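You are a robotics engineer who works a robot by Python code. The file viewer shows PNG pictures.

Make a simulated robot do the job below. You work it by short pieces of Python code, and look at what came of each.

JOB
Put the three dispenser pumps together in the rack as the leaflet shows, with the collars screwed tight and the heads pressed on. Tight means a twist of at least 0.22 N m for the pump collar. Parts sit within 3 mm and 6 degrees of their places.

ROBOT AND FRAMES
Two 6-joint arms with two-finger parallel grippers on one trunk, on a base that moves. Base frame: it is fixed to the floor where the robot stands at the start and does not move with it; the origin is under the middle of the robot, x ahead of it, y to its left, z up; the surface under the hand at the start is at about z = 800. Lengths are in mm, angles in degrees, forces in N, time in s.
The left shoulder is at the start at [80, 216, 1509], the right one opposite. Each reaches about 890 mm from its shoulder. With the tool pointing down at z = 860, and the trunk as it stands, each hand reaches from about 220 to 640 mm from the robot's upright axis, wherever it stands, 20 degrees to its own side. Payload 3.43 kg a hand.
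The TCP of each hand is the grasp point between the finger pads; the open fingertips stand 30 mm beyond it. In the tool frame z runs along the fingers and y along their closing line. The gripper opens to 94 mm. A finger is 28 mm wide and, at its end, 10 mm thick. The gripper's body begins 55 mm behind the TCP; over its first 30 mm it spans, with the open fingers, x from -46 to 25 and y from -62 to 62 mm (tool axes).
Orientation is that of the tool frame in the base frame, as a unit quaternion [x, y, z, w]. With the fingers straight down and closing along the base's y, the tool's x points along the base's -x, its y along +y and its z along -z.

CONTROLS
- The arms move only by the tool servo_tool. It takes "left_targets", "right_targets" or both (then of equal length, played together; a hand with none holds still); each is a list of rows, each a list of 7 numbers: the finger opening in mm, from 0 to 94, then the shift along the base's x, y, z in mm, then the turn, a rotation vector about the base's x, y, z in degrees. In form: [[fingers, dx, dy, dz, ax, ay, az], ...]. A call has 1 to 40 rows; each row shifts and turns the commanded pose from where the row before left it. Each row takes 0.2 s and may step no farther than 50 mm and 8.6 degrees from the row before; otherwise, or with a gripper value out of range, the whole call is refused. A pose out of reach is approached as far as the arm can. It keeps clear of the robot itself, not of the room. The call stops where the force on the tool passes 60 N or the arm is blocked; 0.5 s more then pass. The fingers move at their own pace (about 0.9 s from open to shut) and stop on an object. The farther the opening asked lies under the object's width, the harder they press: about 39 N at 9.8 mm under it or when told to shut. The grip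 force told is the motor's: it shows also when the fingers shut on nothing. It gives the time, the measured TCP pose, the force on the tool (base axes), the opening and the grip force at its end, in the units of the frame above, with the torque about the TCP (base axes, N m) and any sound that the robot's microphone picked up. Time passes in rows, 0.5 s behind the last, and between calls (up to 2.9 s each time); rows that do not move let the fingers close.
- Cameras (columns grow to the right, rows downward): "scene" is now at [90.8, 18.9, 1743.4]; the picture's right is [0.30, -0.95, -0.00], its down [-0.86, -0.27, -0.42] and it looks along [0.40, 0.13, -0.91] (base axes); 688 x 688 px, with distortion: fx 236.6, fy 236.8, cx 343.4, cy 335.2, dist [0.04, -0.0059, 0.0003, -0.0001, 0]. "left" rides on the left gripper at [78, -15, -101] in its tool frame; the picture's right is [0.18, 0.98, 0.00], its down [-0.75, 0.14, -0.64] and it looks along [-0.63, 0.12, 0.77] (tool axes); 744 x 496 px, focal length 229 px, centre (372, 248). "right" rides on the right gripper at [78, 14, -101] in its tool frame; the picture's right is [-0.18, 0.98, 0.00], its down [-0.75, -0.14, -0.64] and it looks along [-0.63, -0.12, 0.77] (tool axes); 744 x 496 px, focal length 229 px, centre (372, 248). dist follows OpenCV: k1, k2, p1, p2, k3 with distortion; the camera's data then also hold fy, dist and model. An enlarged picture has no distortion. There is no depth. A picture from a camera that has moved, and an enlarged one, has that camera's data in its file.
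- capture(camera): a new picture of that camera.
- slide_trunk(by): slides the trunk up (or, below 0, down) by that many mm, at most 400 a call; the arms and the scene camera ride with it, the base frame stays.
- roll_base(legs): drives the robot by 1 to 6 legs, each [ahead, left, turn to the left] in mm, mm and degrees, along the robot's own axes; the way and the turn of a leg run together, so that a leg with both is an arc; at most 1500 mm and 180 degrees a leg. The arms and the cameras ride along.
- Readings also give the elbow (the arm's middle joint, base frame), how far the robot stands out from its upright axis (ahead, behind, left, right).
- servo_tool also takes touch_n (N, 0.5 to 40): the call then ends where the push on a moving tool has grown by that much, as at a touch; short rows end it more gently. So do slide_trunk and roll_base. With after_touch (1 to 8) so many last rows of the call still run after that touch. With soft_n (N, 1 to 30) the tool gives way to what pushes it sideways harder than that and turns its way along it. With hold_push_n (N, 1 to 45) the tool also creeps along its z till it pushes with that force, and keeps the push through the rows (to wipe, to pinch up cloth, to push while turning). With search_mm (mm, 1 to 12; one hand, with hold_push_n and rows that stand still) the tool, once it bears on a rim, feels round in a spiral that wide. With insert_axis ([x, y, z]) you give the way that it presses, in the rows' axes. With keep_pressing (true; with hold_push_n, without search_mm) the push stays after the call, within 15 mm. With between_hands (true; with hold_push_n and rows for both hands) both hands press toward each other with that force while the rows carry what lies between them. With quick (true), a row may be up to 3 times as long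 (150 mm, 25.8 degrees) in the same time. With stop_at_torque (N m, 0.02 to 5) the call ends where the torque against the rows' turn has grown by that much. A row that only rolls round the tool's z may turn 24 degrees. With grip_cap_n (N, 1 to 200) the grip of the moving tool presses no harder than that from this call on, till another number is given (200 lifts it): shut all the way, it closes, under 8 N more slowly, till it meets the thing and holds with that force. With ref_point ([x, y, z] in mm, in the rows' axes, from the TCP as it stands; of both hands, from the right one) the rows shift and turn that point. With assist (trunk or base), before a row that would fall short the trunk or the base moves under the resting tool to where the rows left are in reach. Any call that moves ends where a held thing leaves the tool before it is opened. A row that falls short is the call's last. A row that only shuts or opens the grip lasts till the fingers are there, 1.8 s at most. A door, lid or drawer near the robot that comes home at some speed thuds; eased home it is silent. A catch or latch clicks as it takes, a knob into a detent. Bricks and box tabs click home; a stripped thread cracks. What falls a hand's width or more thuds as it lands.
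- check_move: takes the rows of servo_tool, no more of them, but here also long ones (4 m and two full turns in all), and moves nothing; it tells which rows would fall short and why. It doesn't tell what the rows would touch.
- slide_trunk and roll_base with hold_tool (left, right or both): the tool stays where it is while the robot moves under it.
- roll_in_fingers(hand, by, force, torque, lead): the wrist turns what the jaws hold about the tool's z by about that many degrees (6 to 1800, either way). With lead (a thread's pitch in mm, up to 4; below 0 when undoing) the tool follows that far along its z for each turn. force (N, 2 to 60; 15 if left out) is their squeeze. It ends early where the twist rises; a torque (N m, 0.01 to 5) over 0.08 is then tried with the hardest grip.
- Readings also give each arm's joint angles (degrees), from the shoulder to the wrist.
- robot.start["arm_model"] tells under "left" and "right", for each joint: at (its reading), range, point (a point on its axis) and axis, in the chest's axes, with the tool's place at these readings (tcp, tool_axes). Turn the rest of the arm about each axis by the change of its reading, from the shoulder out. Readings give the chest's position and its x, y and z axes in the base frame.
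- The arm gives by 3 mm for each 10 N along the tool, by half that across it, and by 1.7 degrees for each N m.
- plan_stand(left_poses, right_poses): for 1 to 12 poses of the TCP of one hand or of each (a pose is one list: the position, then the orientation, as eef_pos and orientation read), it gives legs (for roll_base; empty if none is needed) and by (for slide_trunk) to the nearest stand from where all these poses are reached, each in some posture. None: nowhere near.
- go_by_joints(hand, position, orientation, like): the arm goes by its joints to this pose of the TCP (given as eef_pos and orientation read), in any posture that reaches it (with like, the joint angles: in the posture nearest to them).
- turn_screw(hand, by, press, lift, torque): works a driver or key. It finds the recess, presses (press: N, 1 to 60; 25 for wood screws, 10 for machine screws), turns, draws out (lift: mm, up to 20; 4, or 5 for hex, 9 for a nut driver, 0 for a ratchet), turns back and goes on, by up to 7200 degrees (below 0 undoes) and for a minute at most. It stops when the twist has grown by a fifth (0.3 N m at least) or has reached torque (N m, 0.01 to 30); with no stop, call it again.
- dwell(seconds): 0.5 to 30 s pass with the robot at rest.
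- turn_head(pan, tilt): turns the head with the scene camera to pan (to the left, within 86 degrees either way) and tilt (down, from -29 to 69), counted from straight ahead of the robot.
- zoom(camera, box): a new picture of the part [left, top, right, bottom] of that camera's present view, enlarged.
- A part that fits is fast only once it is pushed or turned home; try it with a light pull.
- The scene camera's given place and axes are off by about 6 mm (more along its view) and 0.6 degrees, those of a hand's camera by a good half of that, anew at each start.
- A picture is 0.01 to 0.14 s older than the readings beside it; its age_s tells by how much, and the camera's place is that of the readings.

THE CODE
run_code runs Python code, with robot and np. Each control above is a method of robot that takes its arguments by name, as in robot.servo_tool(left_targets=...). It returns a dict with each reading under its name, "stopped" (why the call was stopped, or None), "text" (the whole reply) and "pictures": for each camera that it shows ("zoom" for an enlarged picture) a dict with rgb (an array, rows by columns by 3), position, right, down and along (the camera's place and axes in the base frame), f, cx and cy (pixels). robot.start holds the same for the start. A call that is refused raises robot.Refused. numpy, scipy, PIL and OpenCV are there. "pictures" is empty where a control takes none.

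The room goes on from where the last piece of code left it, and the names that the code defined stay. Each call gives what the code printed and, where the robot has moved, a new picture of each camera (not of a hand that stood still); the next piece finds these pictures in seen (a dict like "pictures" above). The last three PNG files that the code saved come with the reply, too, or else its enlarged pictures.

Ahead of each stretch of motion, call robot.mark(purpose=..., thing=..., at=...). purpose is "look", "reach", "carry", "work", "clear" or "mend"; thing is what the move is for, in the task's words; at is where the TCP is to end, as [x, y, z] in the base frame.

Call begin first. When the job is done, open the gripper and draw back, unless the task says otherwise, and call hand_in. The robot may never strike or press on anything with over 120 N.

Request:
begin()

```text
The code runs in /workdir/runs/start0.
time_s: 0.0
left_eef_pos: [468.6, 257.0, 999.0]
left_orientation: [0.0, 1.0, 0.0, -0.001]
left_ft_force: [0.2, -1.0, -0.9]
left_torque: [-0.01, 0.0, -0.03]
left_finger_gap: 93.9
left_grip_force: 0.1
left_joint angles: [6.2, 6.1, 0.0, 100.1, 0.0, -106.2, -6.2]
left_elbow: [155.9, 222.2, 1150.8]
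right_eef_pos: [604.8, -204.4, 1112.7]
right_orientation: [0.0, 1.0, 0.0, 0.0]
right_ft_force: [-0.1, 0.7, -0.5]
right_torque: [0.01, 0.0, 0.01]
right_finger_gap: 94.0
right_grip_force: 0.0
right_joint angles: [-1.2, 31.4, 0.0, 83.3, 0.0, -114.8, 1.2]
right_elbow: [301.0, -212.2, 1217.8]
trunk travel left (down, up): [-840.0, 0.0]
robot x, y, heading: [1.2, -0.6, -0.2]
stands out: [651.0, 332.0, 320.0, 304.0]
chest position: [-0.2, 0.5, 1508.8]
chest axes: [[1.0, 0.0, -0.0003], [0.0, 1.0, 0.0], [0.0003, 0.0, 1.0]]
head pan, tilt: [17.3, 64.9]
at 0 s; pictures: scene, right, left
```

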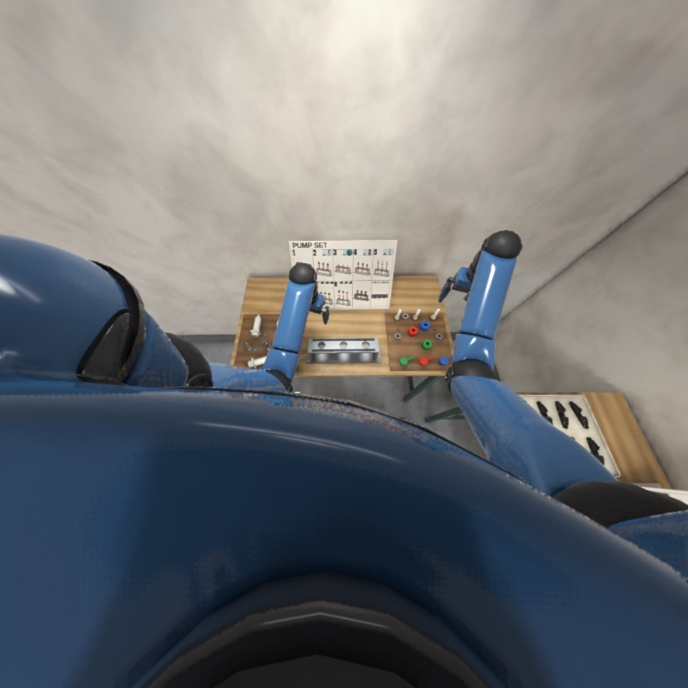

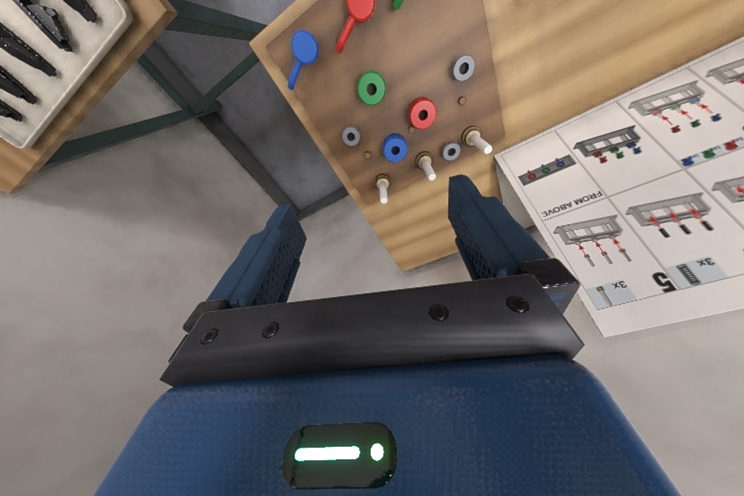

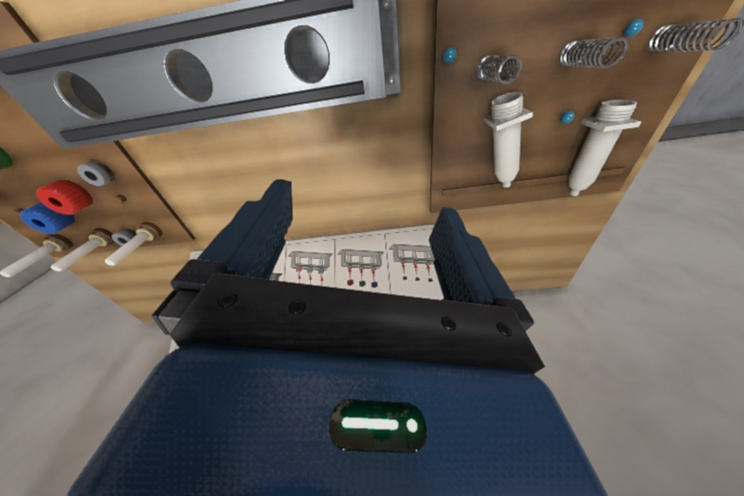

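```python
from PIL import Image
import json
print(robot.start.keys())
for k,v in robot.start.items():
    if k not in('pictures','text'): print(k,v)
def save(p,name):
    Image.fromarray(np.asarray(p['rgb']).astype('uint8')).save(name)
def info(p):
    return {k:(v if k!='rgb' else np.asarray(v).shape) for k,v in p.items()}
for k,p in robot.start['pictures'].items(): print(k,info(p))
z1=robot.zoom(camera='scene',box=[285,225,400,340]);print(info(z1['pictures']['zoom']))
z2=robot.zoom(camera='scene',box=[225,285,340,400])
z3=robot.zoom(camera='scene',box=[350,280,465,395])
```

```text
dict_keys(['stopped', 'text', 'time_s', 'left_eef_pos', 'left_orientation', 'left_ft_force', 'left_torque', 'left_finger_gap', 'left_grip_force', 'left_joint angles', 'left_elbow', 'right_eef_pos', 'right_orientation', 'right_ft_force', 'right_torque', 'right_finger_gap', 'right_grip_force', 'right_joint angles', 'right_elbow', 'trunk travel left (down, up)', 'robot x, y, heading', 'stands out', 'chest position', 'chest axes', 'head pan, tilt', 'pictures', 'arm_model'])
stopped None
time_s 0.0
left_eef_pos [468.6, 257.0, 999.0]
left_orientation [0.0, 1.0, 0.0, -0.001]
left_ft_force [0.2, -1.0, -0.9]
left_torque [-0.01, 0.0, -0.03]
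left_finger_gap 93.9
left_grip_force 0.1
left_joint angles [6.2, 6.1, 0.0, 100.1, 0.0, -106.2, -6.2]
left_elbow [155.9, 222.2, 1150.8]
right_eef_pos [604.8, -204.4, 1112.7]
right_orientation [0.0, 1.0, 0.0, 0.0]
right_ft_force [-0.1, 0.7, -0.5]
right_torque [0.01, 0.0, 0.01]
right_finger_gap 94.0
right_grip_force 0.0
right_joint angles [-1.2, 31.4, 0.0, 83.3, 0.0, -114.8, 1.2]
right_elbow [301.0, -212.2, 1217.8]
trunk travel left (down, up) [-840.0, 0.0]
robot x, y, heading [1.2, -0.6, -0.2]
stands out [651.0, 332.0, 320.0, 304.0]
chest position [-0.2, 0.5, 1508.8]
chest axes [[1.0, 0.0, -0.0003], [0.0, 1.0, 0.0], [0.0003, 0.0, 1.0]]
head pan, tilt [17.3, 64.9]
arm_model {'left': {'at': [6.18, 6.08, 0.0, 100.08, 0.0, -106.16, -6.18], 'range': [[-107.0, 107.0], [-66.0, 124.0], [0.0, 0.0], [2.0, 147.0], [-164.0, 164.0], [-115.0, 115.0], [-172.0, 172.0]], 'point': [[79.6, 215.6, 102.1], [79.6, 215.6, 0.2], [91.1, 216.9, -107.9], [154.5, 223.7, -356.2], [261.7, 235.3, -363.5], [467.9, 257.6, -303.3], [467.9, 257.6, -373.3]], 'axis': [[-0.0003, 0.0, 1.0], [0.1076, -0.9942, 0.0], [0.0, 0.0, 0.0], [0.1076, -0.9942, 0.0], [-0.9548, -0.1033, -0.2786], [0.1076, -0.9942, 0.0], [-0.0002, -0.0001, 1.0]], 'slides': [False, False, False, False, False, False, False], 'tcp': [468.0, 257.6, -508.3], 'tool_axes': [[-1.0, 0.0, -0.0002], [0.0, 1.0, 0.0001], [0.0002, 0.0001, -1.0]]}, 'right': {'at': [-1.23, 31.44, 0.0, 83.35, 0.0, -114.78, 1.23], 'range': [[-107.0, 107.0], [-66.0, 124.0], [0.0, 0.0], [2.0, 147.0], [-164.0, 164.0], [-115.0, 115.0], [-172.0, 172.0]], 'point': [[79.6, -215.6, 102.1], [79.6, -215.6, 0.2], [136.3, -214.4, -92.5], [300.2, -210.9, -289.7], [408.0, -208.6, -280.6], [604.0, -204.4, -190.1], [604.0, -204.4, -260.1]], 'axis': [[0.0003, 0.0, -1.0], [0.0215, -0.9998, 0.0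], [0.0, 0.0, 0.0], [0.0215, -0.9998, 0.0], [0.9076, 0.0195, 0.4194], [0.0215, -0.9998, 0.0], [0.0003, 0.0, -1.0]], 'slides': [False, False, False, False, False, False, False], 'tcp': [604.0, -204.4, -395.1], 'tool_axes': [[-1.0, -0.0001, -0.0003], [-0.0001, 1.0, 0.0], [0.0003, 0.0, -1.0]]}}
scene {'position': array([  90.8,   18.9, 1743.4]), 'right': array([ 2.978e-01, -9.546e-01, -1.000e-04]), 'down': array([-0.8646, -0.2697, -0.4239]), 'along': array([ 0.4047,  0.1263, -0.9057]), 'f': 236.6, 'cx': 343.4, 'cy': 335.2, 'fy': 236.8, 'dist': array([ 0.04  , -0.0059,  0.0003, -0.0001,  0.    ]), 'model': 'radial', 'age_s': 0.026, 'rgb': (688, 688, 3)}
right {'position': array([ 526.8, -188.8, 1214. ]), 'right': array([ 0.1849,  0.9828, -0.0025]), 'down': array([ 0.7548, -0.1403,  0.6407]), 'along': array([ 0.6294, -0.1203, -0.7677]), 'f': 228.9, 'cx': 372.0, 'cy': 248.0, 'age_s': 0.051, 'rgb': (496, 744, 3)}
left {'position': array([ 390.7,  243.6, 1102.8]), 'right': array([-1.839e-01,  9.829e-01, -3.000e-04]), 'down': array([0.7538, 0.1412, 0.6417]), 'along': array([ 0.6308,  0.1178, -0.767 ]), 'f': 228.9, 'cx': 372.0, 'cy': 248.0, 'age_s': 0.026, 'rgb': (496, 744, 3)}
{'position': array([  90.8,   18.9, 1743.4]), 'right': array([ 2.978e-01, -9.546e-01, -1.000e-04]), 'down': array([-0.8646, -0.2697, -0.4239]), 'along': array([ 0.4047,  0.1263, -0.9057]), 'f': 1418.1, 'cx': 349.2, 'cy': 657.1, 'age_s': 0.026, 'rgb': (688, 688, 3)}
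at 0 s; pictures: 002_zoom.png, 003_zoom.png, 004_zoom.png
```

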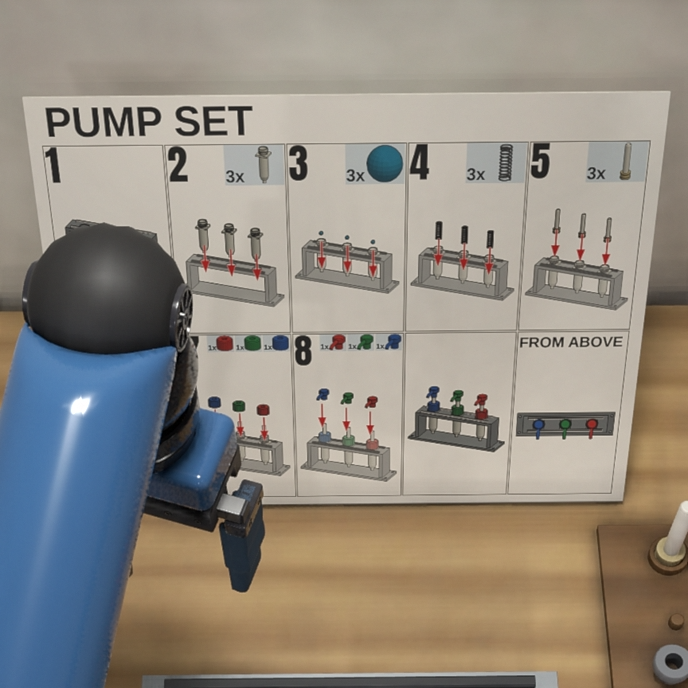

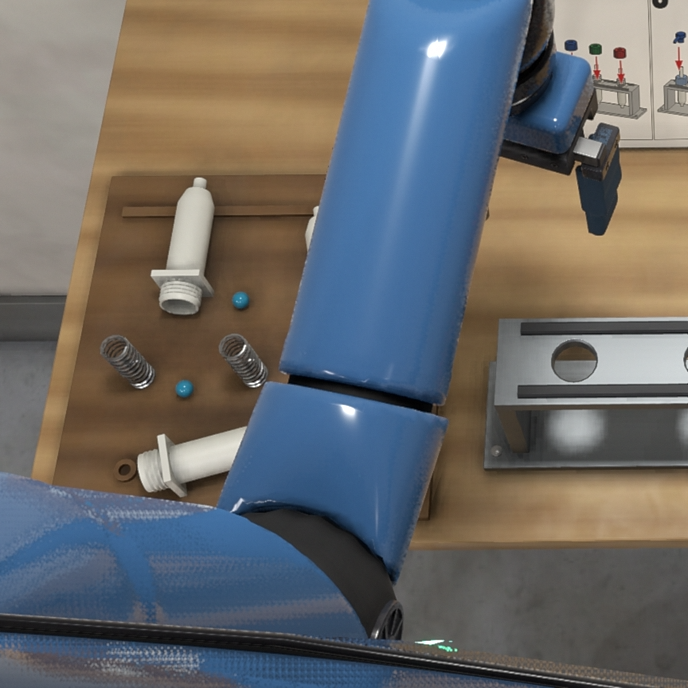

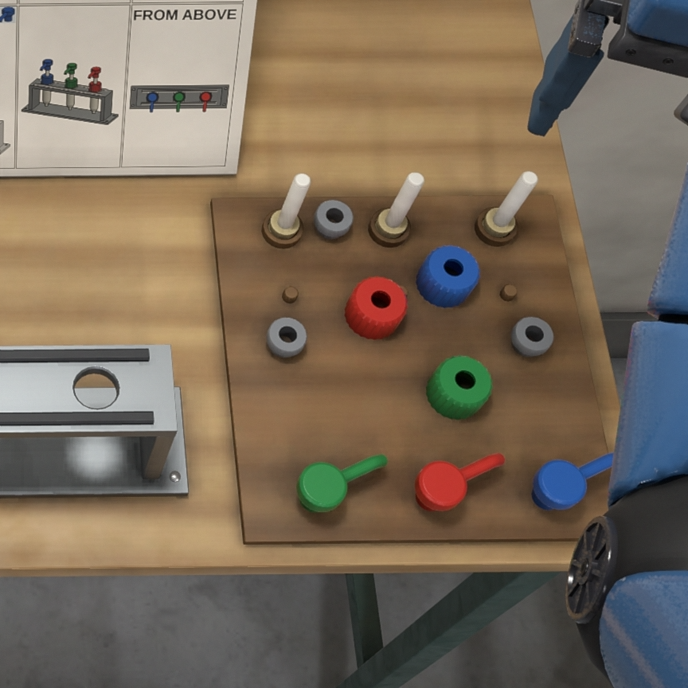

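```python
a=robot.zoom(camera='scene',box=[330,275,400,312])
b=robot.zoom(camera='scene',box=[290,243,400,283])
c=robot.zoom(camera='right',box=[490,30,744,340])
```

```text
at 0 s; pictures: 005_zoom.png, 006_zoom.png, 007_zoom.png
```

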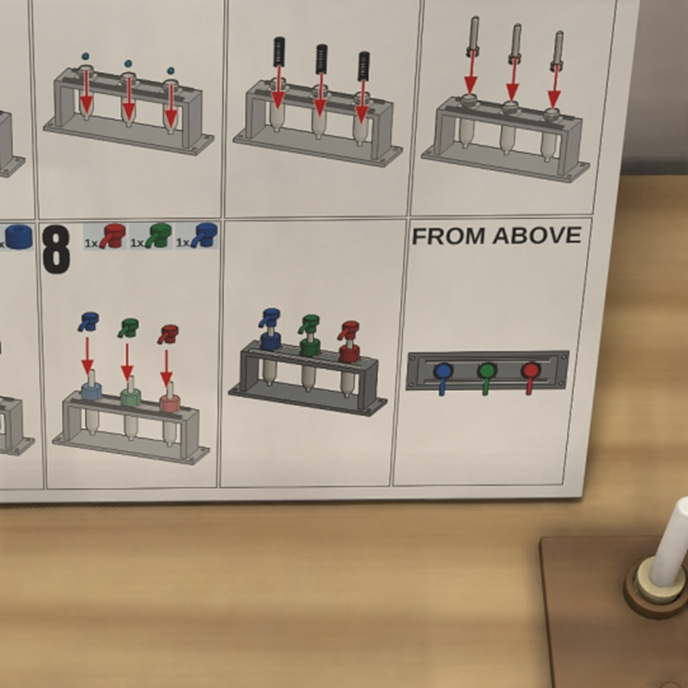

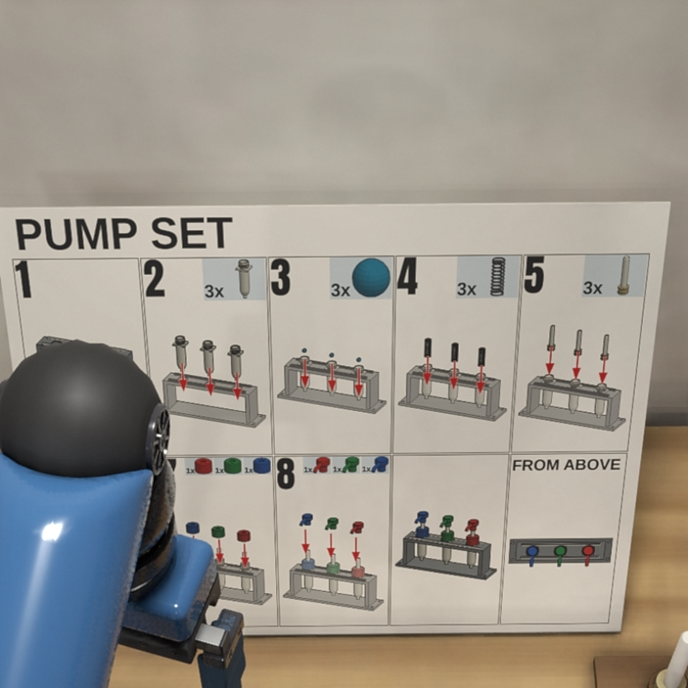

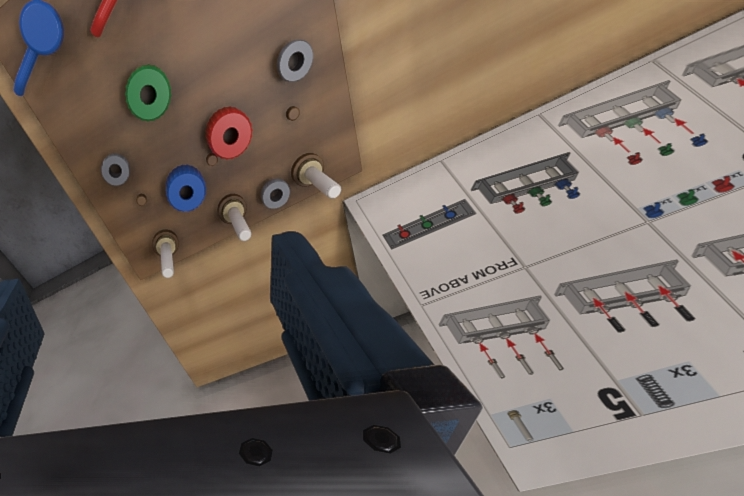

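```python
a=robot.zoom(camera='left',box=[260,210,460,310])
b=robot.zoom(camera='left',box=[420,0,744,216])
c=robot.zoom(camera='left',box=[0,0,420,280])
```

```text
at 0 s; pictures: 008_zoom.png, 009_zoom.png, 010_zoom.png
```

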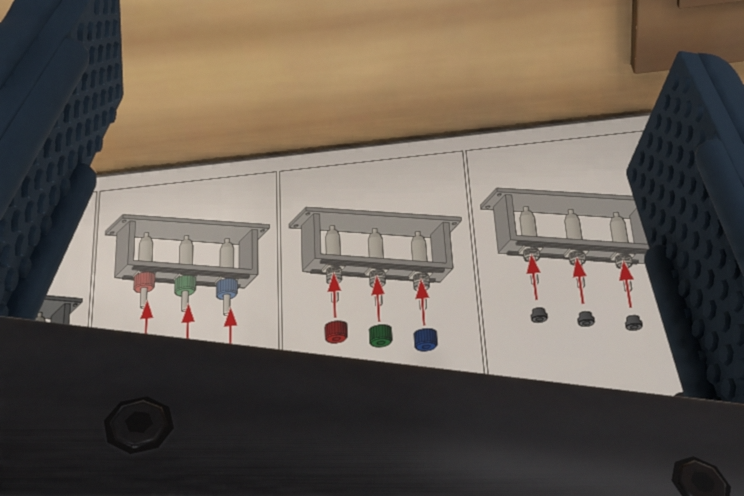

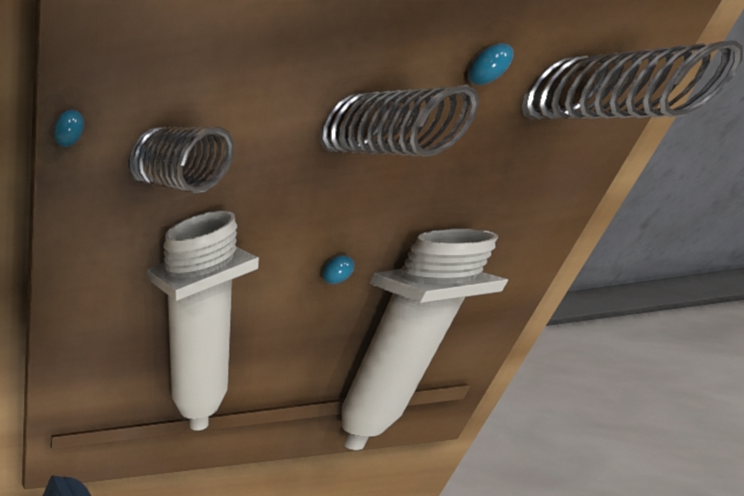

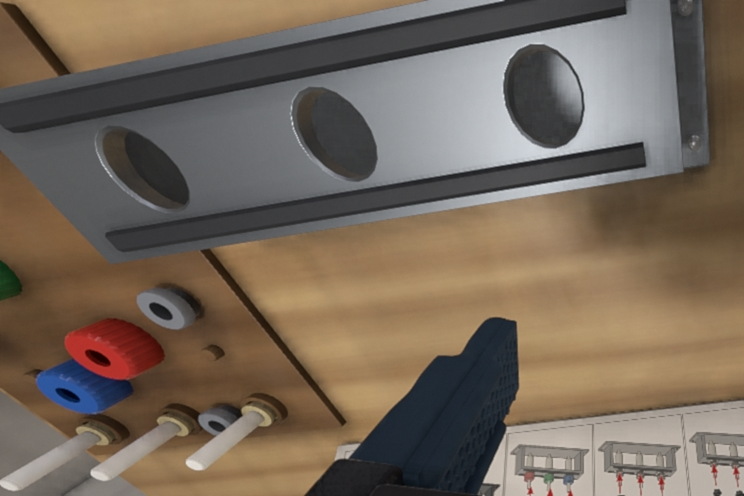

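```python
import cv2, os
from scipy.spatial.transform import Rotation as Rot
np.set_printoptions(precision=2,suppress=True,linewidth=160)
def ray(p,u,v):
    fx=p['f'];fy=p.get('fy',fx)
    if 'dist' in p and p['dist'] is not None:
        K=np.array([[fx,0,p['cx']],[0,fy,p['cy']],[0,0,1.]])
        xy=cv2.undistortPoints(np.array([[[u,v]]],float),K,np.array(p['dist'],float))[0,0]
    else: xy=[(u-p['cx'])/fx,(v-p['cy'])/fy]
    d=xy[0]*np.array(p['right'])+xy[1]*np.array(p['down'])+np.array(p['along'])
    return np.array(p['position'],float),d/np.linalg.norm(d)
def atz(p,u,v,z):
    o,d=ray(p,u,v); return o+d*(z-o[2])/d[2]
def proj(p,X):
    X=np.atleast_2d(np.array(X,float))-np.array(p['position'])
    x=X@np.array(p['right']);y=X@np.array(p['down']);z=X@np.array(p['along'])
    x=x/z;y=y/z
    if 'dist' in p and p['dist'] is not None:
        k1,k2,p1,p2,k3=p['dist'];r2=x*x+y*y;c=1+k1*r2+k2*r2*r2+k3*r2**3
        x,y=x*c+2*p1*x*y+p2*(r2+2*x*x),y*c+p1*(r2+2*y*y)+2*p2*x*y
    return np.stack([p['f']*x+p['cx'],p.get('fy',p['f'])*y+p['cy']],1).squeeze()
def tri(*obs):
    A=np.zeros((3,3));b=np.zeros(3);R=[]
    for p,u,v in obs:
        o,d=ray(p,u,v);M=np.eye(3)-np.outer(d,d);A+=M;b+=M@o;R.append((o,M))
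    X=np.linalg.solve(A,b)
    return X,[round(float(np.linalg.norm(M@(X-o))),2) for o,M in R]
def Z(cam,box):
    return robot.zoom(camera=cam,box=[int(round(b)) for b in box])['pictures']['zoom']
def Zat(cam,X,half,p=None):
    p=p or robot.capture(camera=cam)['pictures'][cam]
    u,v=proj(p,X);H,W=np.asarray(p['rgb']).shape[:2];hx=half;hy=half*H/W
    u=min(max(u,hx),W-hx);v=min(max(v,hy),H-hy)
    return Z(cam,[u-hx,v-hy,u+hx,v+hy])
S0=robot.start['pictures']
zS_rack=Z('scene',[295,310,395,410])
zS_R=z3['pictures']['zoom'];zS_L=z2['pictures']['zoom']
zR_a=Z('right',[270,0,510,160])
zR_b=Z('right',[320,95,510,222])
print(info(zS_rack),info(zR_a))
```

```text
{'position': array([  90.8,   18.9, 1743.4]), 'right': array([ 0.3 , -0.95, -0.  ]), 'down': array([-0.86, -0.27, -0.42]), 'along': array([ 0.4 ,  0.13, -0.91]), 'f': 1631.5, 'cx': 333.0, 'cy': 173.9, 'age_s': 0.026, 'rgb': (688, 688, 3)} {'position': array([ 526.8, -188.8, 1214. ]), 'right': array([ 0.18,  0.98, -0.  ]), 'down': array([ 0.75, -0.14,  0.64]), 'along': array([ 0.63, -0.12, -0.77]), 'f': 709.5, 'cx': 316.2, 'cy': 768.8, 'age_s': 0.051, 'rgb': (496, 744, 3)}
at 0 s; pictures: 011_zoom.png, 012_zoom.png, 013_zoom.png
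```

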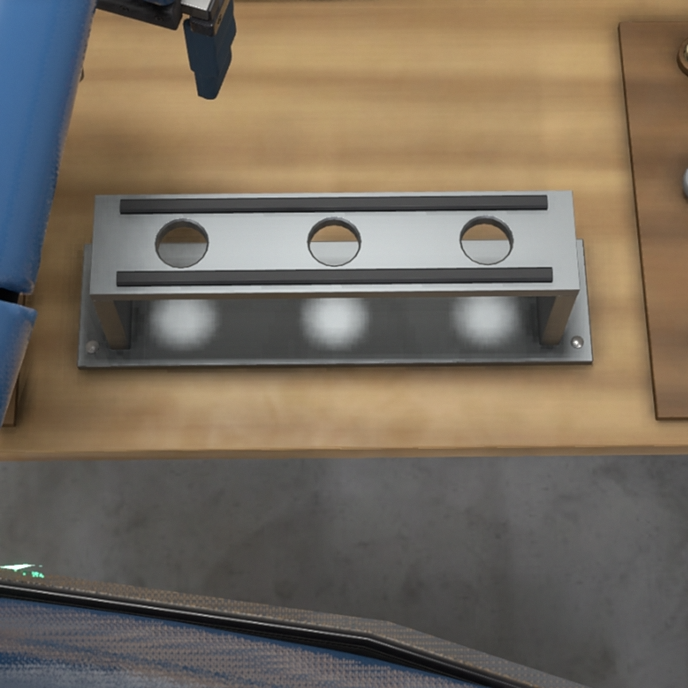

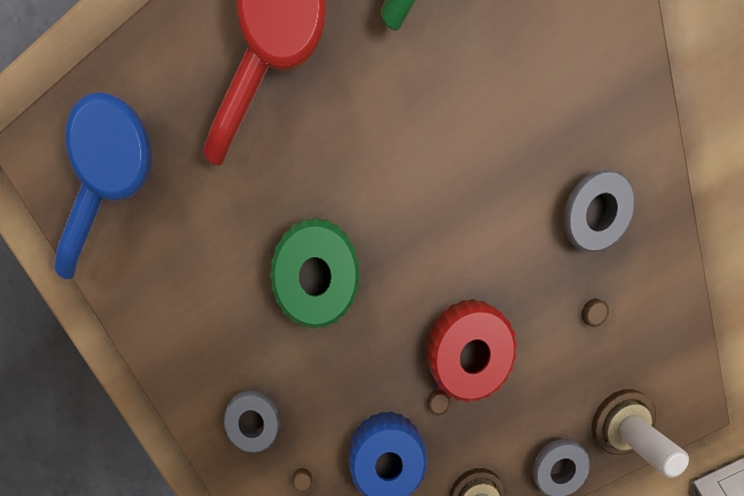

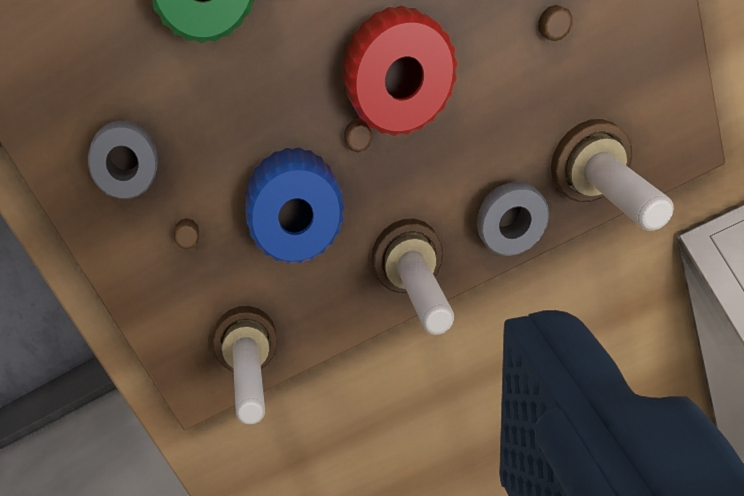

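```python
zL_tray=b['pictures']['zoom'];zL_rack=c['pictures']['zoom']
def T(n,*o):
    X,e=tri(*o);print(n,X,e);return X
T('holeL',(zS_rack,182,242),(zL_rack,544,96))
T('holeM',(zS_rack,334,241),(zL_rack,334,134))
T('holeR',(zS_rack,486,240),(zL_rack,142,169))
T('rack top far-left',(zS_rack,95,195),(zL_rack,682,173))
T('rack top far-right',(zS_rack,573,191),(zL_rack,110,262))
T('pistonA top',(zS_R,302,180),(zR_b,657,213),(zL_rack,196,464))
T('pistonB top',(zS_R,415,179),(zR_b,439,320),(zL_rack,100,474))
T('pistonC top',(zS_R,529,178),(zR_b,251,411))
T('red collar',(zS_R,380,299),(zR_b,404,78),(zL_rack,97,357))
T('blue collar',(zS_R,453,267),(zR_b,296,216),(zL_rack,67,395))
T('green collar',(zS_R,465,379),(zR_a,315,276))
T('bush1',(zS_R,288,334),(zR_a,601,212),(zL_rack,161,311))
T('bush2',(zS_R,335,215),(zR_b,515,222))
T('bush3',(zS_R,534,333),(zR_b,122,162))
T('peg1',(zS_R,291,293),(zR_b,556,23),(zL_rack,211,353))
T('blue head',(zS_R,560,484),(zR_a,106,146))
T('tray corner far-left',(zS_R,212,198),(zR_b,723,163),(zL_rack,343,423))
T('ball a',(zS_L,240,299),(zL_tray,338,269))
T('ball b',(zS_L,184,388),(zL_tray,491,63))
T('spring1 top',(zS_L,115,348),(zL_tray,706,79))
T('spring2 top',(zS_L,234,347),(zL_tray,444,120))
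T('body tip',(zS_L,200,181),(zL_tray,355,444))
T('body mouth',(zS_L,180,303),(zL_tray,459,237))
T('ltray corner',(zS_L,112,176),(zL_tray,458,439))
```

```text
holeL [397.61 202.38 911.65] [0.47, 0.47]
holeM [424.06 122.71 908.67] [0.67, 0.67]
holeR [450.46  42.36 907.52] [0.42, 0.42]
rack top far-left [410.23 257.08 913.23] [0.75, 0.75]
rack top far-right [494.84   3.28 905.56] [0.45, 0.45]
pistonA top [653.04 -52.42 887.63] [2.02, 1.78, 1.08]
pistonB top [ 677.89 -128.1   887.48] [1.55, 1.37, 0.66]
pistonC top [ 695.12 -202.45  899.3 ] [0.21, 0.21]
red collar [ 604.41 -129.61  840.65] [1.29, 1.61, 1.0]
blue collar [ 645.55 -174.59  840.78] [1.37, 1.78, 1.29]
green collar [ 558.57 -196.11  847.04] [0.12, 0.12]
bush1 [562.11 -73.58 832.79] [1.46, 1.94, 1.41]
bush2 [663.15 -87.3  840.23] [0.77, 0.77]
bush3 [ 611.29 -238.08  840.94] [0.15, 0.15]
peg1 [601.09 -70.   820.37] [1.86, 1.88, 1.21]
blue head [ 502.46 -268.54  845.5 ] [0.18, 0.18]
tray corner far-left [665.17   2.82 812.86] [2.85, 1.36, 1.81]
ball a [403.22 465.96 818.4 ] [2.84, 2.84]
ball b [329.1  473.06 819.24] [2.79, 2.79]
spring1 top [329.54 508.11 865.9 ] [1.97, 1.97]
spring2 top [354.16 431.86 865.95] [2.07, 2.07]
body tip [480.74 535.04 823.37] [2.59, 2.59]
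body mouth [382.24 497.56 833.65] [3.09, 3.09]
ltray corner [470.79 608.32 809.41] [2.63, 2.63]
at 0 s; pictures: none, as the robot has not moved
```

```python
TH=np.radians(18.3)
def Rz(a): 
    a=np.radians(a);return np.array([[np.cos(a),-np.sin(a),0],[np.sin(a),np.cos(a),0],[0,0,1]])
RT=Rz(18.3)
def toT(X): return np.array(X,float)@RT
def frT(U): return np.array(U,float)@RT.T
sc=S0['scene']
print('near edge',toT(atz(zS_rack,340,448,800)))
for n,uv in dict(farL=(247,276),farR=(438,276),nearL=(230,373),t2=(520,395),t2b=(622,392),t2c=(672,490)).items(): print(n,toT(atz(sc,*uv,800)))
zl=z1['pictures']['zoom']
zR_l=Z('right',[490,30,744,340])
X,e=tri((zl,670,91),(zR_l,520,491));print('leaflet top right',toT(X),e)
X,e=tri((zl,624,501),(zR_l,346,201));print('leaflet bot right',toT(X),e)
zz=Z('scene',[210,200,560,550])
zf=Z('left',[150,160,330,300])
zf2=Z('scene',[425,250,485,310])
```

```text
near edge [354.5  -19.12 800.  ]
farL [864.33 452.41 800.  ]
farR [ 848.35 -490.75  800.  ]
nearL [372.34 445.11 800.  ]
t2 [ 267.48 -695.69  800.  ]
t2b [  277.13 -1075.98   800.  ]
t2c [  -34.99 -1069.26   800.  ]
leaflet top right [ 802.19 -227.28 1072.07] [1.99, 1.99]
leaflet bot right [ 649.22 -227.45  823.81] [0.12, 0.12]
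at 0 s; pictures: 015_zoom.png, 016_zoom.png, 017_zoom.png
```

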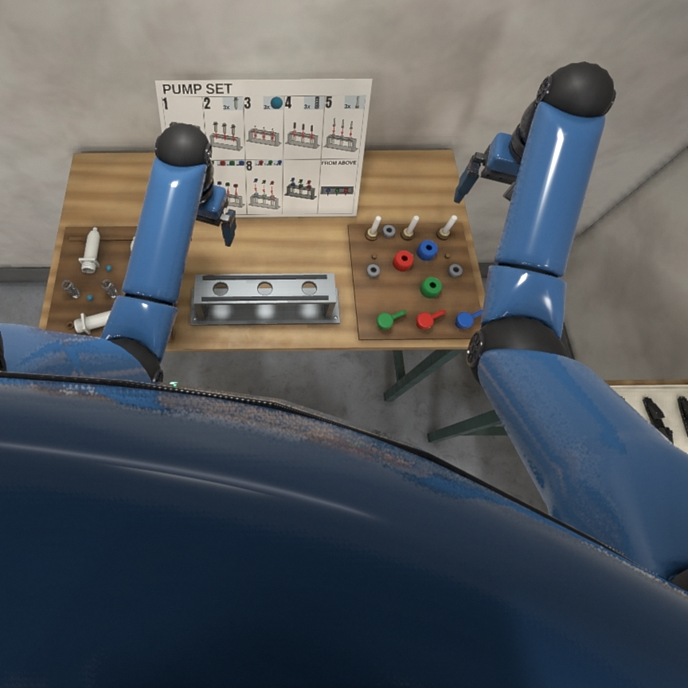

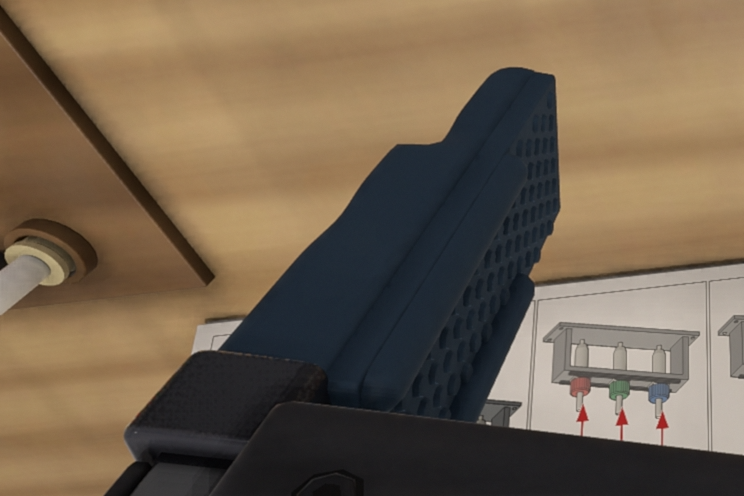

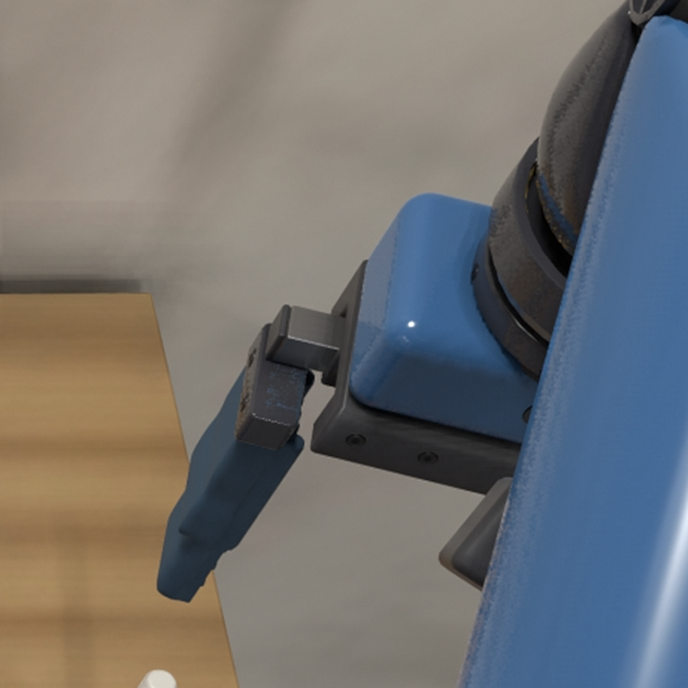

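```python
for uv in [(388,397),(430,437),(400,375),(500,432)]: print('leg on floor',toT(atz(zz,*uv,0)))
def tool(r,h): return np.array(r[h+'_eef_pos'],float),Rot.from_quat(r[h+'_orientation']).as_matrix()
P,R=tool(robot.start,'left')
def on_tool_plane(p,u,v,P,R,ax,val):
    o,d=ray(p,u,v);o=R.T@(o-P);d=R.T@d;return o+d*(val-o[ax])/d[ax]
for uv in [(554,76),(560,208),(553,235),(533,282),(527,160),(400,405),(480,420),(545,85)]: print(uv,on_tool_plane(zf,*uv,P,R,1,-47))
AM=robot.start['arm_model']
idx=[0,1,3,4,5,6]
def fk(h,q):
    m=AM[h];T=np.eye(4);pts=[]
    for j,i in enumerate(idx):
        a=np.array(m['axis'][i]);a=a/np.linalg.norm(a);p=np.array(m['point'][i])
        pts.append(T[:3,:3]@p+T[:3,3])
        Rj=Rot.from_rotvec(a*np.radians(q[j]-m['at'][i])).as_matrix()
        A=np.eye(4);A[:3,:3]=Rj;A[:3,3]=p-Rj@p;T=T@A
    return T[:3,:3]@np.array(m['tcp'])+T[:3,3],T[:3,:3]@np.array(m['tool_axes']).T,pts
from scipy.optimize import least_squares
def ik(h,P,R,q0,stand=(0,0,0,1508.8),bounded=False):
    Rb=Rz(stand[2]);Pc=Rb.T@(np.array(P)-np.array([stand[0],stand[1],stand[3]]));Rc=Rb.T@R
    def f(q):
        p,r,_=fk(h,q);return np.r_[p-Pc,200*Rot.from_matrix(r@Rc.T).as_rotvec()]
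    s=least_squares(f,q0,method='lm');return s.x,np.linalg.norm(s.fun)
def Rt(zdir,xdir):
    z=np.array(zdir,float);z/=np.linalg.norm(z);x=np.array(xdir,float);x-=z*(x@z);x/=np.linalg.norm(x);return np.stack([x,np.cross(z,x),z],1)
def Rdown(yaw=0): return RT@Rz(yaw)@Rt([0,0,-1],[-1,0,0])
qL=[6,6,100,0,-106,-6];qR=[0,31,83,0,-114,0]
for fw in (0,40,70):
  st=(*frT([fw,-17,0])[:2],18.3,1508.8);print('fw',fw)
  for n,h,U in [('pisA','right',[603,-254,895]),('pisC','right',[603,-414,895]),('bush2','right',[602,-291,845]),('blueC','right',[558,-368,845]),('head','right',[392,-412,850]),('holeR hi','right',[441,-101,1030]),('holeL hi','right',[441,67,1030]),('holeL hi','left',[441,67,1030]),('holeR hi','left',[441,-101,1030]),('ball','left',[530,315,842])]:
    q,e=ik(h,frT(U),Rdown(),qL,st);print(n,h,q,round(e,1))
```

```text
leg on floor [ 390.41 -459.01    0.  ]
leg on floor [ 252.1  -587.52    0.  ]
leg on floor [ 468.5  -512.99    0.  ]
leg on floor [ 264.41 -834.24    0.  ]
(554, 76) [ 18.49 -47.    15.09]
(560, 208) [ -6.06 -47.    15.4 ]
(553, 235) [ -8.43 -47.    10.59]
(533, 282) [ -9.31 -47.    -1.33]
(527, 160) [ 12.42 -47.    -0.17]
(400, 405) [  9.17 -47.   -45.41]
(480, 420) [-13.29 -47.   -27.36]
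(545, 85) [ 19.23 -47.    10.25]
fw 0
pisA right [  2.34  33.37  39.93  -0.   -73.31  -2.33] 0.0
pisC right [ 19.11  47.62  12.48  -0.01 -59.46 -19.1 ] 3.5
bush2 right [  6.37  42.67  12.48  -0.   -53.27  -6.37] 11.0
blueC right [ 15.8   33.57  29.36  -0.01 -62.94 -15.79] 0.0
head right [ 29.87   2.79  76.8   -0.01 -79.59 -29.86] 0.0
holeR hi right [ -20.02    6.16  105.41    0.01 -111.58   20.03] 0.0
holeL hi right [ -39.67   19.28   87.42    0.01 -106.71   39.68] 0.0
holeL hi left [ -20.01    6.14  105.42    0.01 -111.57   20.02] 0.0
holeR hi left [ -39.67   19.27   87.42    0.02 -106.7    39.67] 0.0
ball left [ 14.5   23.87  45.65   0.   -69.53 -14.5 ] 0.0
fw 40
pisA right [  2.53  23.29  56.87  -0.   -80.17  -2.52] 0.0
pisC right [ 20.57  31.15  43.85  -0.01 -75.   -20.56] 0.0
bush2 right [  6.9   29.32  37.06  -0.   -66.39  -6.89] 0.0
blueC right [ 17.16  21.94  49.4   -0.01 -71.35 -17.15] 0.0
head right [ 33.37  -2.77  83.04  -0.01 -80.27 -33.36] 0.0
holeR hi right [ -22.28    0.46  112.18    0.01 -112.65   22.29] 0.0
holeL hi right [ -43.     14.55   94.29    0.01 -108.84   43.01] 0.0
holeL hi left [ -22.27    0.45  112.18    0.01 -112.64   22.28] 0.0
holeR hi left [ -43.     14.54   94.28    0.02 -108.83   43.01] 0.0
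ball left [ 15.85  15.25  58.92   0.   -74.18 -15.85] 0.0
fw 70
pisA right [  2.7   17.25  66.04  -0.   -83.3   -2.69] 0.0
pisC right [ 21.8   24.26  55.32  -0.01 -79.59 -21.8 ] 0.0
bush2 right [  7.35  21.32  50.39  -0.   -71.71  -7.34] 0.0
blueC right [ 18.34  15.75  58.81  -0.01 -74.57 -18.33] 0.0
head right [ 36.51  -6.67  87.02  -0.01 -80.36 -36.5 ] 0.0
holeR hi right [ -24.32   -3.79  116.8     0.01 -113.01   24.33] 0.0
holeL hi right [ -45.81   11.24   98.83    0.01 -110.08   45.82] 0.0
holeL hi left [ -24.31   -3.81  116.81    0.01 -113.01   24.32] 0.0
holeR hi left [ -45.81   11.23   98.83    0.02 -110.07   45.81] 0.0
ball left [ 17.03   9.76  66.52   0.   -76.29 -17.03] 0.0
at 0 s; pictures: none, as the robot has not moved
```

```python
zfLa=Z('left',[235,165,325,255])
zfLb=Z('left',[400,195,490,285])
```

```text
at 0 s; pictures: 018_zoom.png, 019_zoom.png
```

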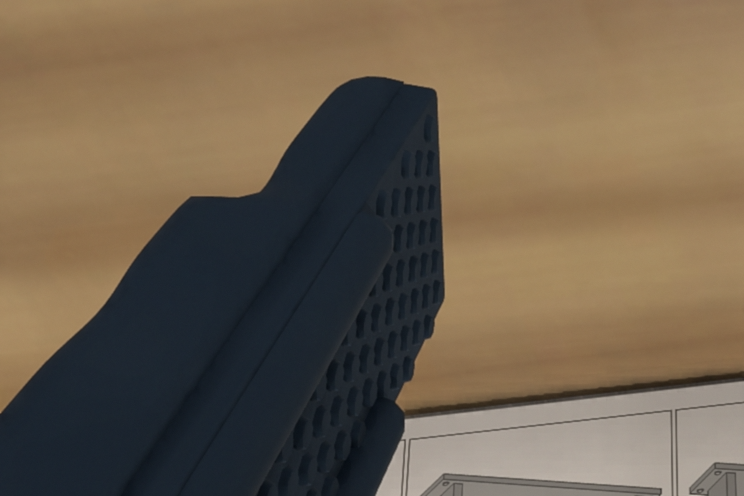

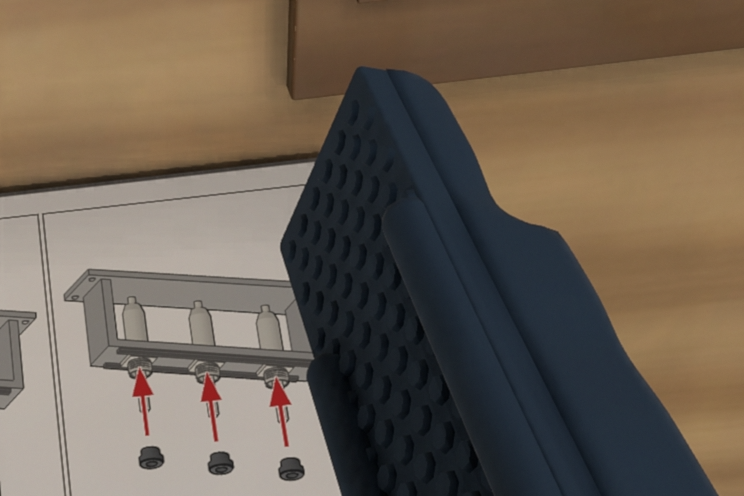

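```python
zfRa=Z('right',[245,190,335,280])
zfRb=Z('right',[415,160,505,250])
```

```text
at 0 s; pictures: 020_zoom.png, 021_zoom.png
```

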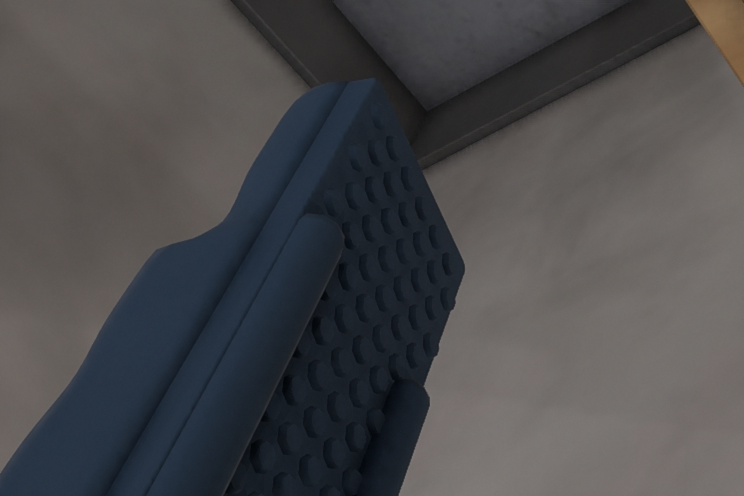

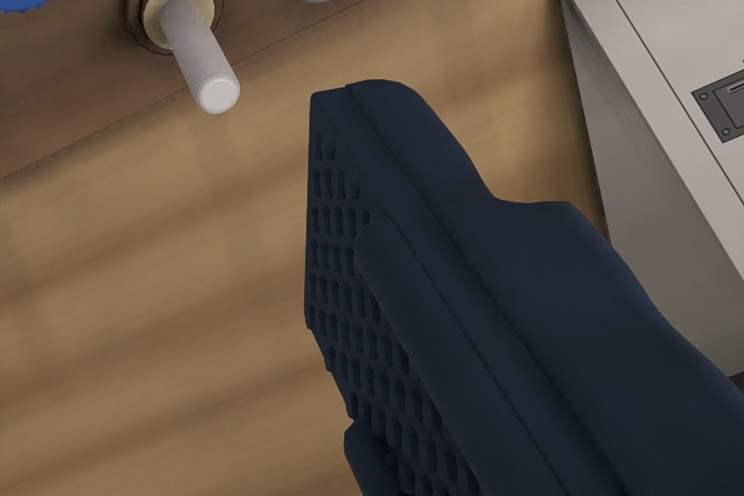

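```python
def pair(pa,uva,pb,uvb,P,R,gap):
    oa,da=ray(pa,*uva);ob,db=ray(pb,*uvb)
    o=R.T@(oa-P);da=R.T@da;db=R.T@db
    s=np.linalg.lstsq(np.stack([-da,db],1),np.array([0,gap,0.]),rcond=None)[0]
    return o+da*s[0],o+db*s[1],o
P,R=tool(robot.start,'left')
print(pair(zfLa,(436,89),zfLb,(359,67),P,R,94))
print(pair(zfLa,(445,298),zfLb,(280,247),P,R,94))
P,R=tool(robot.start,'right')
print(pair(zfRa,(374,79),zfRb,(311,93),P,R,94))
print(pair(zfRa,(465,268),zfRb,(304,318),P,R,94))
```

```text
(array([ 13.77, -49.62,  24.9 ]), array([13.71, 44.38, 24.87]), array([  78.11,  -13.4 , -103.64]))
(array([-13.14, -49.6 ,  25.03]), array([-13.22,  44.4 ,  24.97]), array([  78.11,  -13.4 , -103.64]))
(array([ 19.76, -46.05,  22.12]), array([19.72, 47.95, 22.1 ]), array([  78. ,   15.6, -101.3]))
(array([ -7.35, -46.03,  22.7 ]), array([-7.67, 47.97, 22.48]), array([  78. ,   15.6, -101.3]))
at 0 s; pictures: none, as the robot has not moved
```

```python
print('B2 mouth',toT(atz(zL_tray,201,226,829)),'tip',toT(atz(zL_tray,199,425,820)))
print('B1 mouth',toT(atz(zL_tray,459,237,829)),'tip',toT(atz(zL_tray,355,444,820)))
print('B3 mouth',toT(atz(zS_L,143,472,829)),'barrel',toT(atz(zS_L,240,448,824)))
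for uv in [(69,128),(338,269),(491,63)]: print('ball',toT(atz(zL_tray,*uv,814)))
for uv in [(208,159),(444,120),(706,79)]: print('spring',toT(atz(zL_tray,*uv,866)))
st=(*frT([40,-17,0])[:2],18.3,1508.8)
lim=np.array([AM['left']['range'][i] for i in idx])
def allik(h,P,R,st):
    out=[]
    for q0 in ([10,15,60,0,-70,0],[10,15,60,0,-70,170],[10,15,60,0,-70,-170],[10,0,60,90,40,0],[10,0,60,-90,40,0],[0,-10,70,0,30,0],[0,-10,70,140,-30,0],[0,-10,70,-140,-30,0]):
        q,e=ik(h,P,R,q0,st);q=(q+180)%360-180
        if e<1 and q[2]>13 and not any(np.abs(q-o).max()<1 for o in out): out.append(q)
    return out
def Rbody(a,n,th,opt):
    a=np.array(a,float);n=np.array(n,float);t=np.radians(th)
    return RT@Rt(np.cos(t)*a-np.sin(t)*n,opt*(np.sin(t)*a+np.cos(t)*n))
for th in (60,):
 for opt in (1,-1):
  print('theta',th,'opt',opt)
  for n,U,ang in [('B1',[526,352,828],3),('B2',[526,270,828],17),('B3',[400,335,828],-78)]:
    R=Rbody([np.cos(np.radians(ang)),np.sin(np.radians(ang)),0],[0,0,1],th,opt)
    print(n,allik('left',frT(U)-25*R[:,2],R,st))
  for n,v in [('L',67),('M',-17),('R',-101)]:
   for nn in ([-1,0,0],[0,1,0]):
    for z in (920,1020):
     R=Rbody([0,0,-1],nn,th,opt)
     print(n,nn,z,allik('left',frT([441,v,z])-25*R[:,2],R,st))
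```

```text
B2 mouth [497.86 239.57 829.  ] tip [599.01 265.93 820.  ]
B1 mouth [517.49 354.06 829.  ] tip [623.48 359.1  820.  ]
B3 mouth [399.15 363.26 829.  ] barrel [416.85 301.77 824.  ]
ball [456.98 183.3  814.  ]
ball [527.81 316.76 814.  ]
ball [459.27 347.47 814.  ]
spring [470.48 219.47 866.  ]
spring [470.32 296.88 866.  ]
spring [470.78 376.96 866.  ]
theta 60 opt 1
B1 [array([ 26.83,  -1.13,  75.96,  15.74, -48.09, 148.4 ]), array([  26.82,   -1.14,   75.98, -164.28,   48.11,  -31.58])]
B2 [array([   7.27,   -5.6 ,   80.66,   -6.78,  -45.64, -166.8 ]), array([  7.27,  -5.6 ,  80.68, 173.2 ,  45.66,  13.22])]
B3 [array([ 44.15,   4.  ,  70.03,  25.04, -91.01,  54.5 ]), array([  44.15,    3.99,   70.06, -154.96,   91.03, -125.49])]
L [-1, 0, 0] 920 [array([-47.15, -23.98,  97.04, -64.18, -44.84,  84.03]), array([-47.17, -23.99,  97.05, 115.8 ,  44.87, -95.94])]
L [-1, 0, 0] 1020 [array([-47.14, -28.1 , 118.11, -51.74, -53.93,  65.08]), array([ -47.16,  -28.1 ,  118.12,  128.23,   53.95, -114.89])]
L [0, 1, 0] 920 [array([  11.89,   -1.34,   77.67,   58.08,  -93.16, -107.76]), array([  11.89,   -1.34,   77.69, -121.93,   93.18,   72.25])]
L [0, 1, 0] 1020 [array([  11.89,   -4.44,   99.3 ,   60.32, -102.71,  -91.7 ]), array([  11.89,   -4.45,   99.32, -119.69,  102.74,   88.3 ])]
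M [-1, 0, 0] 920 [array([-60.48, -13.9 ,  89.77, -63.17, -57.6 ,  88.12]), array([-60.5 , -13.9 ,  89.78, 116.82,  57.62, -91.87])]
M [-1, 0, 0] 1020 [array([-60.48, -17.15, 110.77, -55.06, -66.78,  70.89]), array([ -60.49,  -17.15,  110.78,  124.92,   66.81, -109.09])]
M [0, 1, 0] 920 [array([  -2.92,   -2.41,   78.83,   61.2 ,  -80.78, -100.41]), array([  -2.91,   -2.42,   78.85, -118.82,   80.8 ,   79.6 ])]
M [0, 1, 0] 1020 [array([ -2.92,  -5.48, 100.36,  59.88, -89.92, -84.3 ]), array([  -2.91,   -5.49,  100.38, -120.13,   89.94,   95.7 ])]
R [-1, 0, 0] 920 [array([-67.83,  -2.12,  78.53, -62.94, -64.21,  91.26]), array([-67.84,  -2.12,  78.54, 117.05,  64.23, -88.72])]
R [-1, 0, 0] 1020 [array([-67.83,  -5.2 , 100.09, -56.71, -73.56,  74.15]), array([ -67.84,   -5.21,  100.1 ,  123.27,   73.58, -105.84])]
R [0, 1, 0] 920 [array([-17.35,   0.01,  76.17,  62.86, -68.27, -93.82]), array([ -17.35,    0.01,   76.18, -117.15,   68.29,   86.2 ])]
R [0, 1, 0] 1020 [array([-17.35,  -3.14,  97.95,  57.84, -77.56, -76.9 ]), array([ -17.34,   -3.14,   97.96, -122.17,   77.58,  103.11])]
theta 60 opt -1
B1 [array([ 26.84,  -1.14,  75.96,  15.76, -48.08, -31.62]), array([  26.84,   -1.15,   75.98, -164.26,   48.1 ,  148.4 ])]
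B2 [array([  7.27,  -5.61,  80.67,  -6.78, -45.62,  13.2 ]), array([   7.27,   -5.62,   80.68,  173.2 ,   45.64, -166.78])]
B3 [array([  44.17,    4.02,   69.99,   25.04,  -91.  , -125.52]), array([  44.17,    4.01,   70.02, -154.97,   91.02,   54.49])]
L [-1, 0, 0] 920 [array([-47.16, -23.98,  97.07, 115.82,  44.87,  84.02]), array([-47.14, -23.98,  97.07, -64.16, -44.84, -96.  ])]
L [-1, 0, 0] 1020 [array([ -47.13,  -28.09,  118.13,  -51.72,  -53.93, -114.95]), array([-47.15, -28.09, 118.13, 128.26,  53.96,  65.07])]
L [0, 1, 0] 920 [array([ 11.87,  -1.35,  77.71,  58.08, -93.16,  72.27]), array([  11.88,   -1.36,   77.73, -121.93,   93.19, -107.72])]
L [0, 1, 0] 1020 [array([  11.87,   -4.45,   99.33,   60.33, -102.71,   88.32]), array([  11.88,   -4.46,   99.35, -119.68,  102.74,  -91.67])]
M [-1, 0, 0] 920 [array([-60.49, -13.9 ,  89.8 , 116.83,  57.62,  88.1 ]), array([-60.47, -13.9 ,  89.79, -63.15, -57.6 , -91.91])]
M [-1, 0, 0] 1020 [array([ -60.47,  -17.14,  110.79,  -55.05,  -66.79, -109.14]), array([-60.48, -17.14, 110.79, 124.93,  66.81,  70.88])]
M [0, 1, 0] 920 [array([ -2.93,  -2.42,  78.86,  61.19, -80.78,  79.62]), array([  -2.93,   -2.43,   78.88, -118.82,   80.8 , -100.37])]
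M [0, 1, 0] 1020 [array([ -2.93,  -5.49, 100.39,  59.88, -89.92,  95.72]), array([  -2.92,   -5.49,  100.41, -120.13,   89.94,  -84.27])]
R [-1, 0, 0] 920 [array([-67.83,  -2.12,  78.56, 117.06,  64.23,  91.25]), array([-67.82,  -2.12,  78.56, -62.93, -64.21, -88.77])]
R [-1, 0, 0] 1020 [array([ -67.82,   -5.19,  100.11,  -56.71,  -73.57, -105.88]), array([-67.83,  -5.2 , 100.11, 123.28,  73.59,  74.14])]
R [0, 1, 0] 920 [array([-17.37,   0.01,  76.2 ,  62.85, -68.27,  86.21]), array([ -17.36,    0.  ,   76.22, -117.16,   68.29,  -93.77])]
R [0, 1, 0] 1020 [array([-17.36,  -3.14,  97.97,  57.83, -77.56, 103.13]), array([ -17.36,   -3.15,   97.98, -122.18,   77.58,  -76.86])]
at 0 s; pictures: none, as the robot has not moved
```

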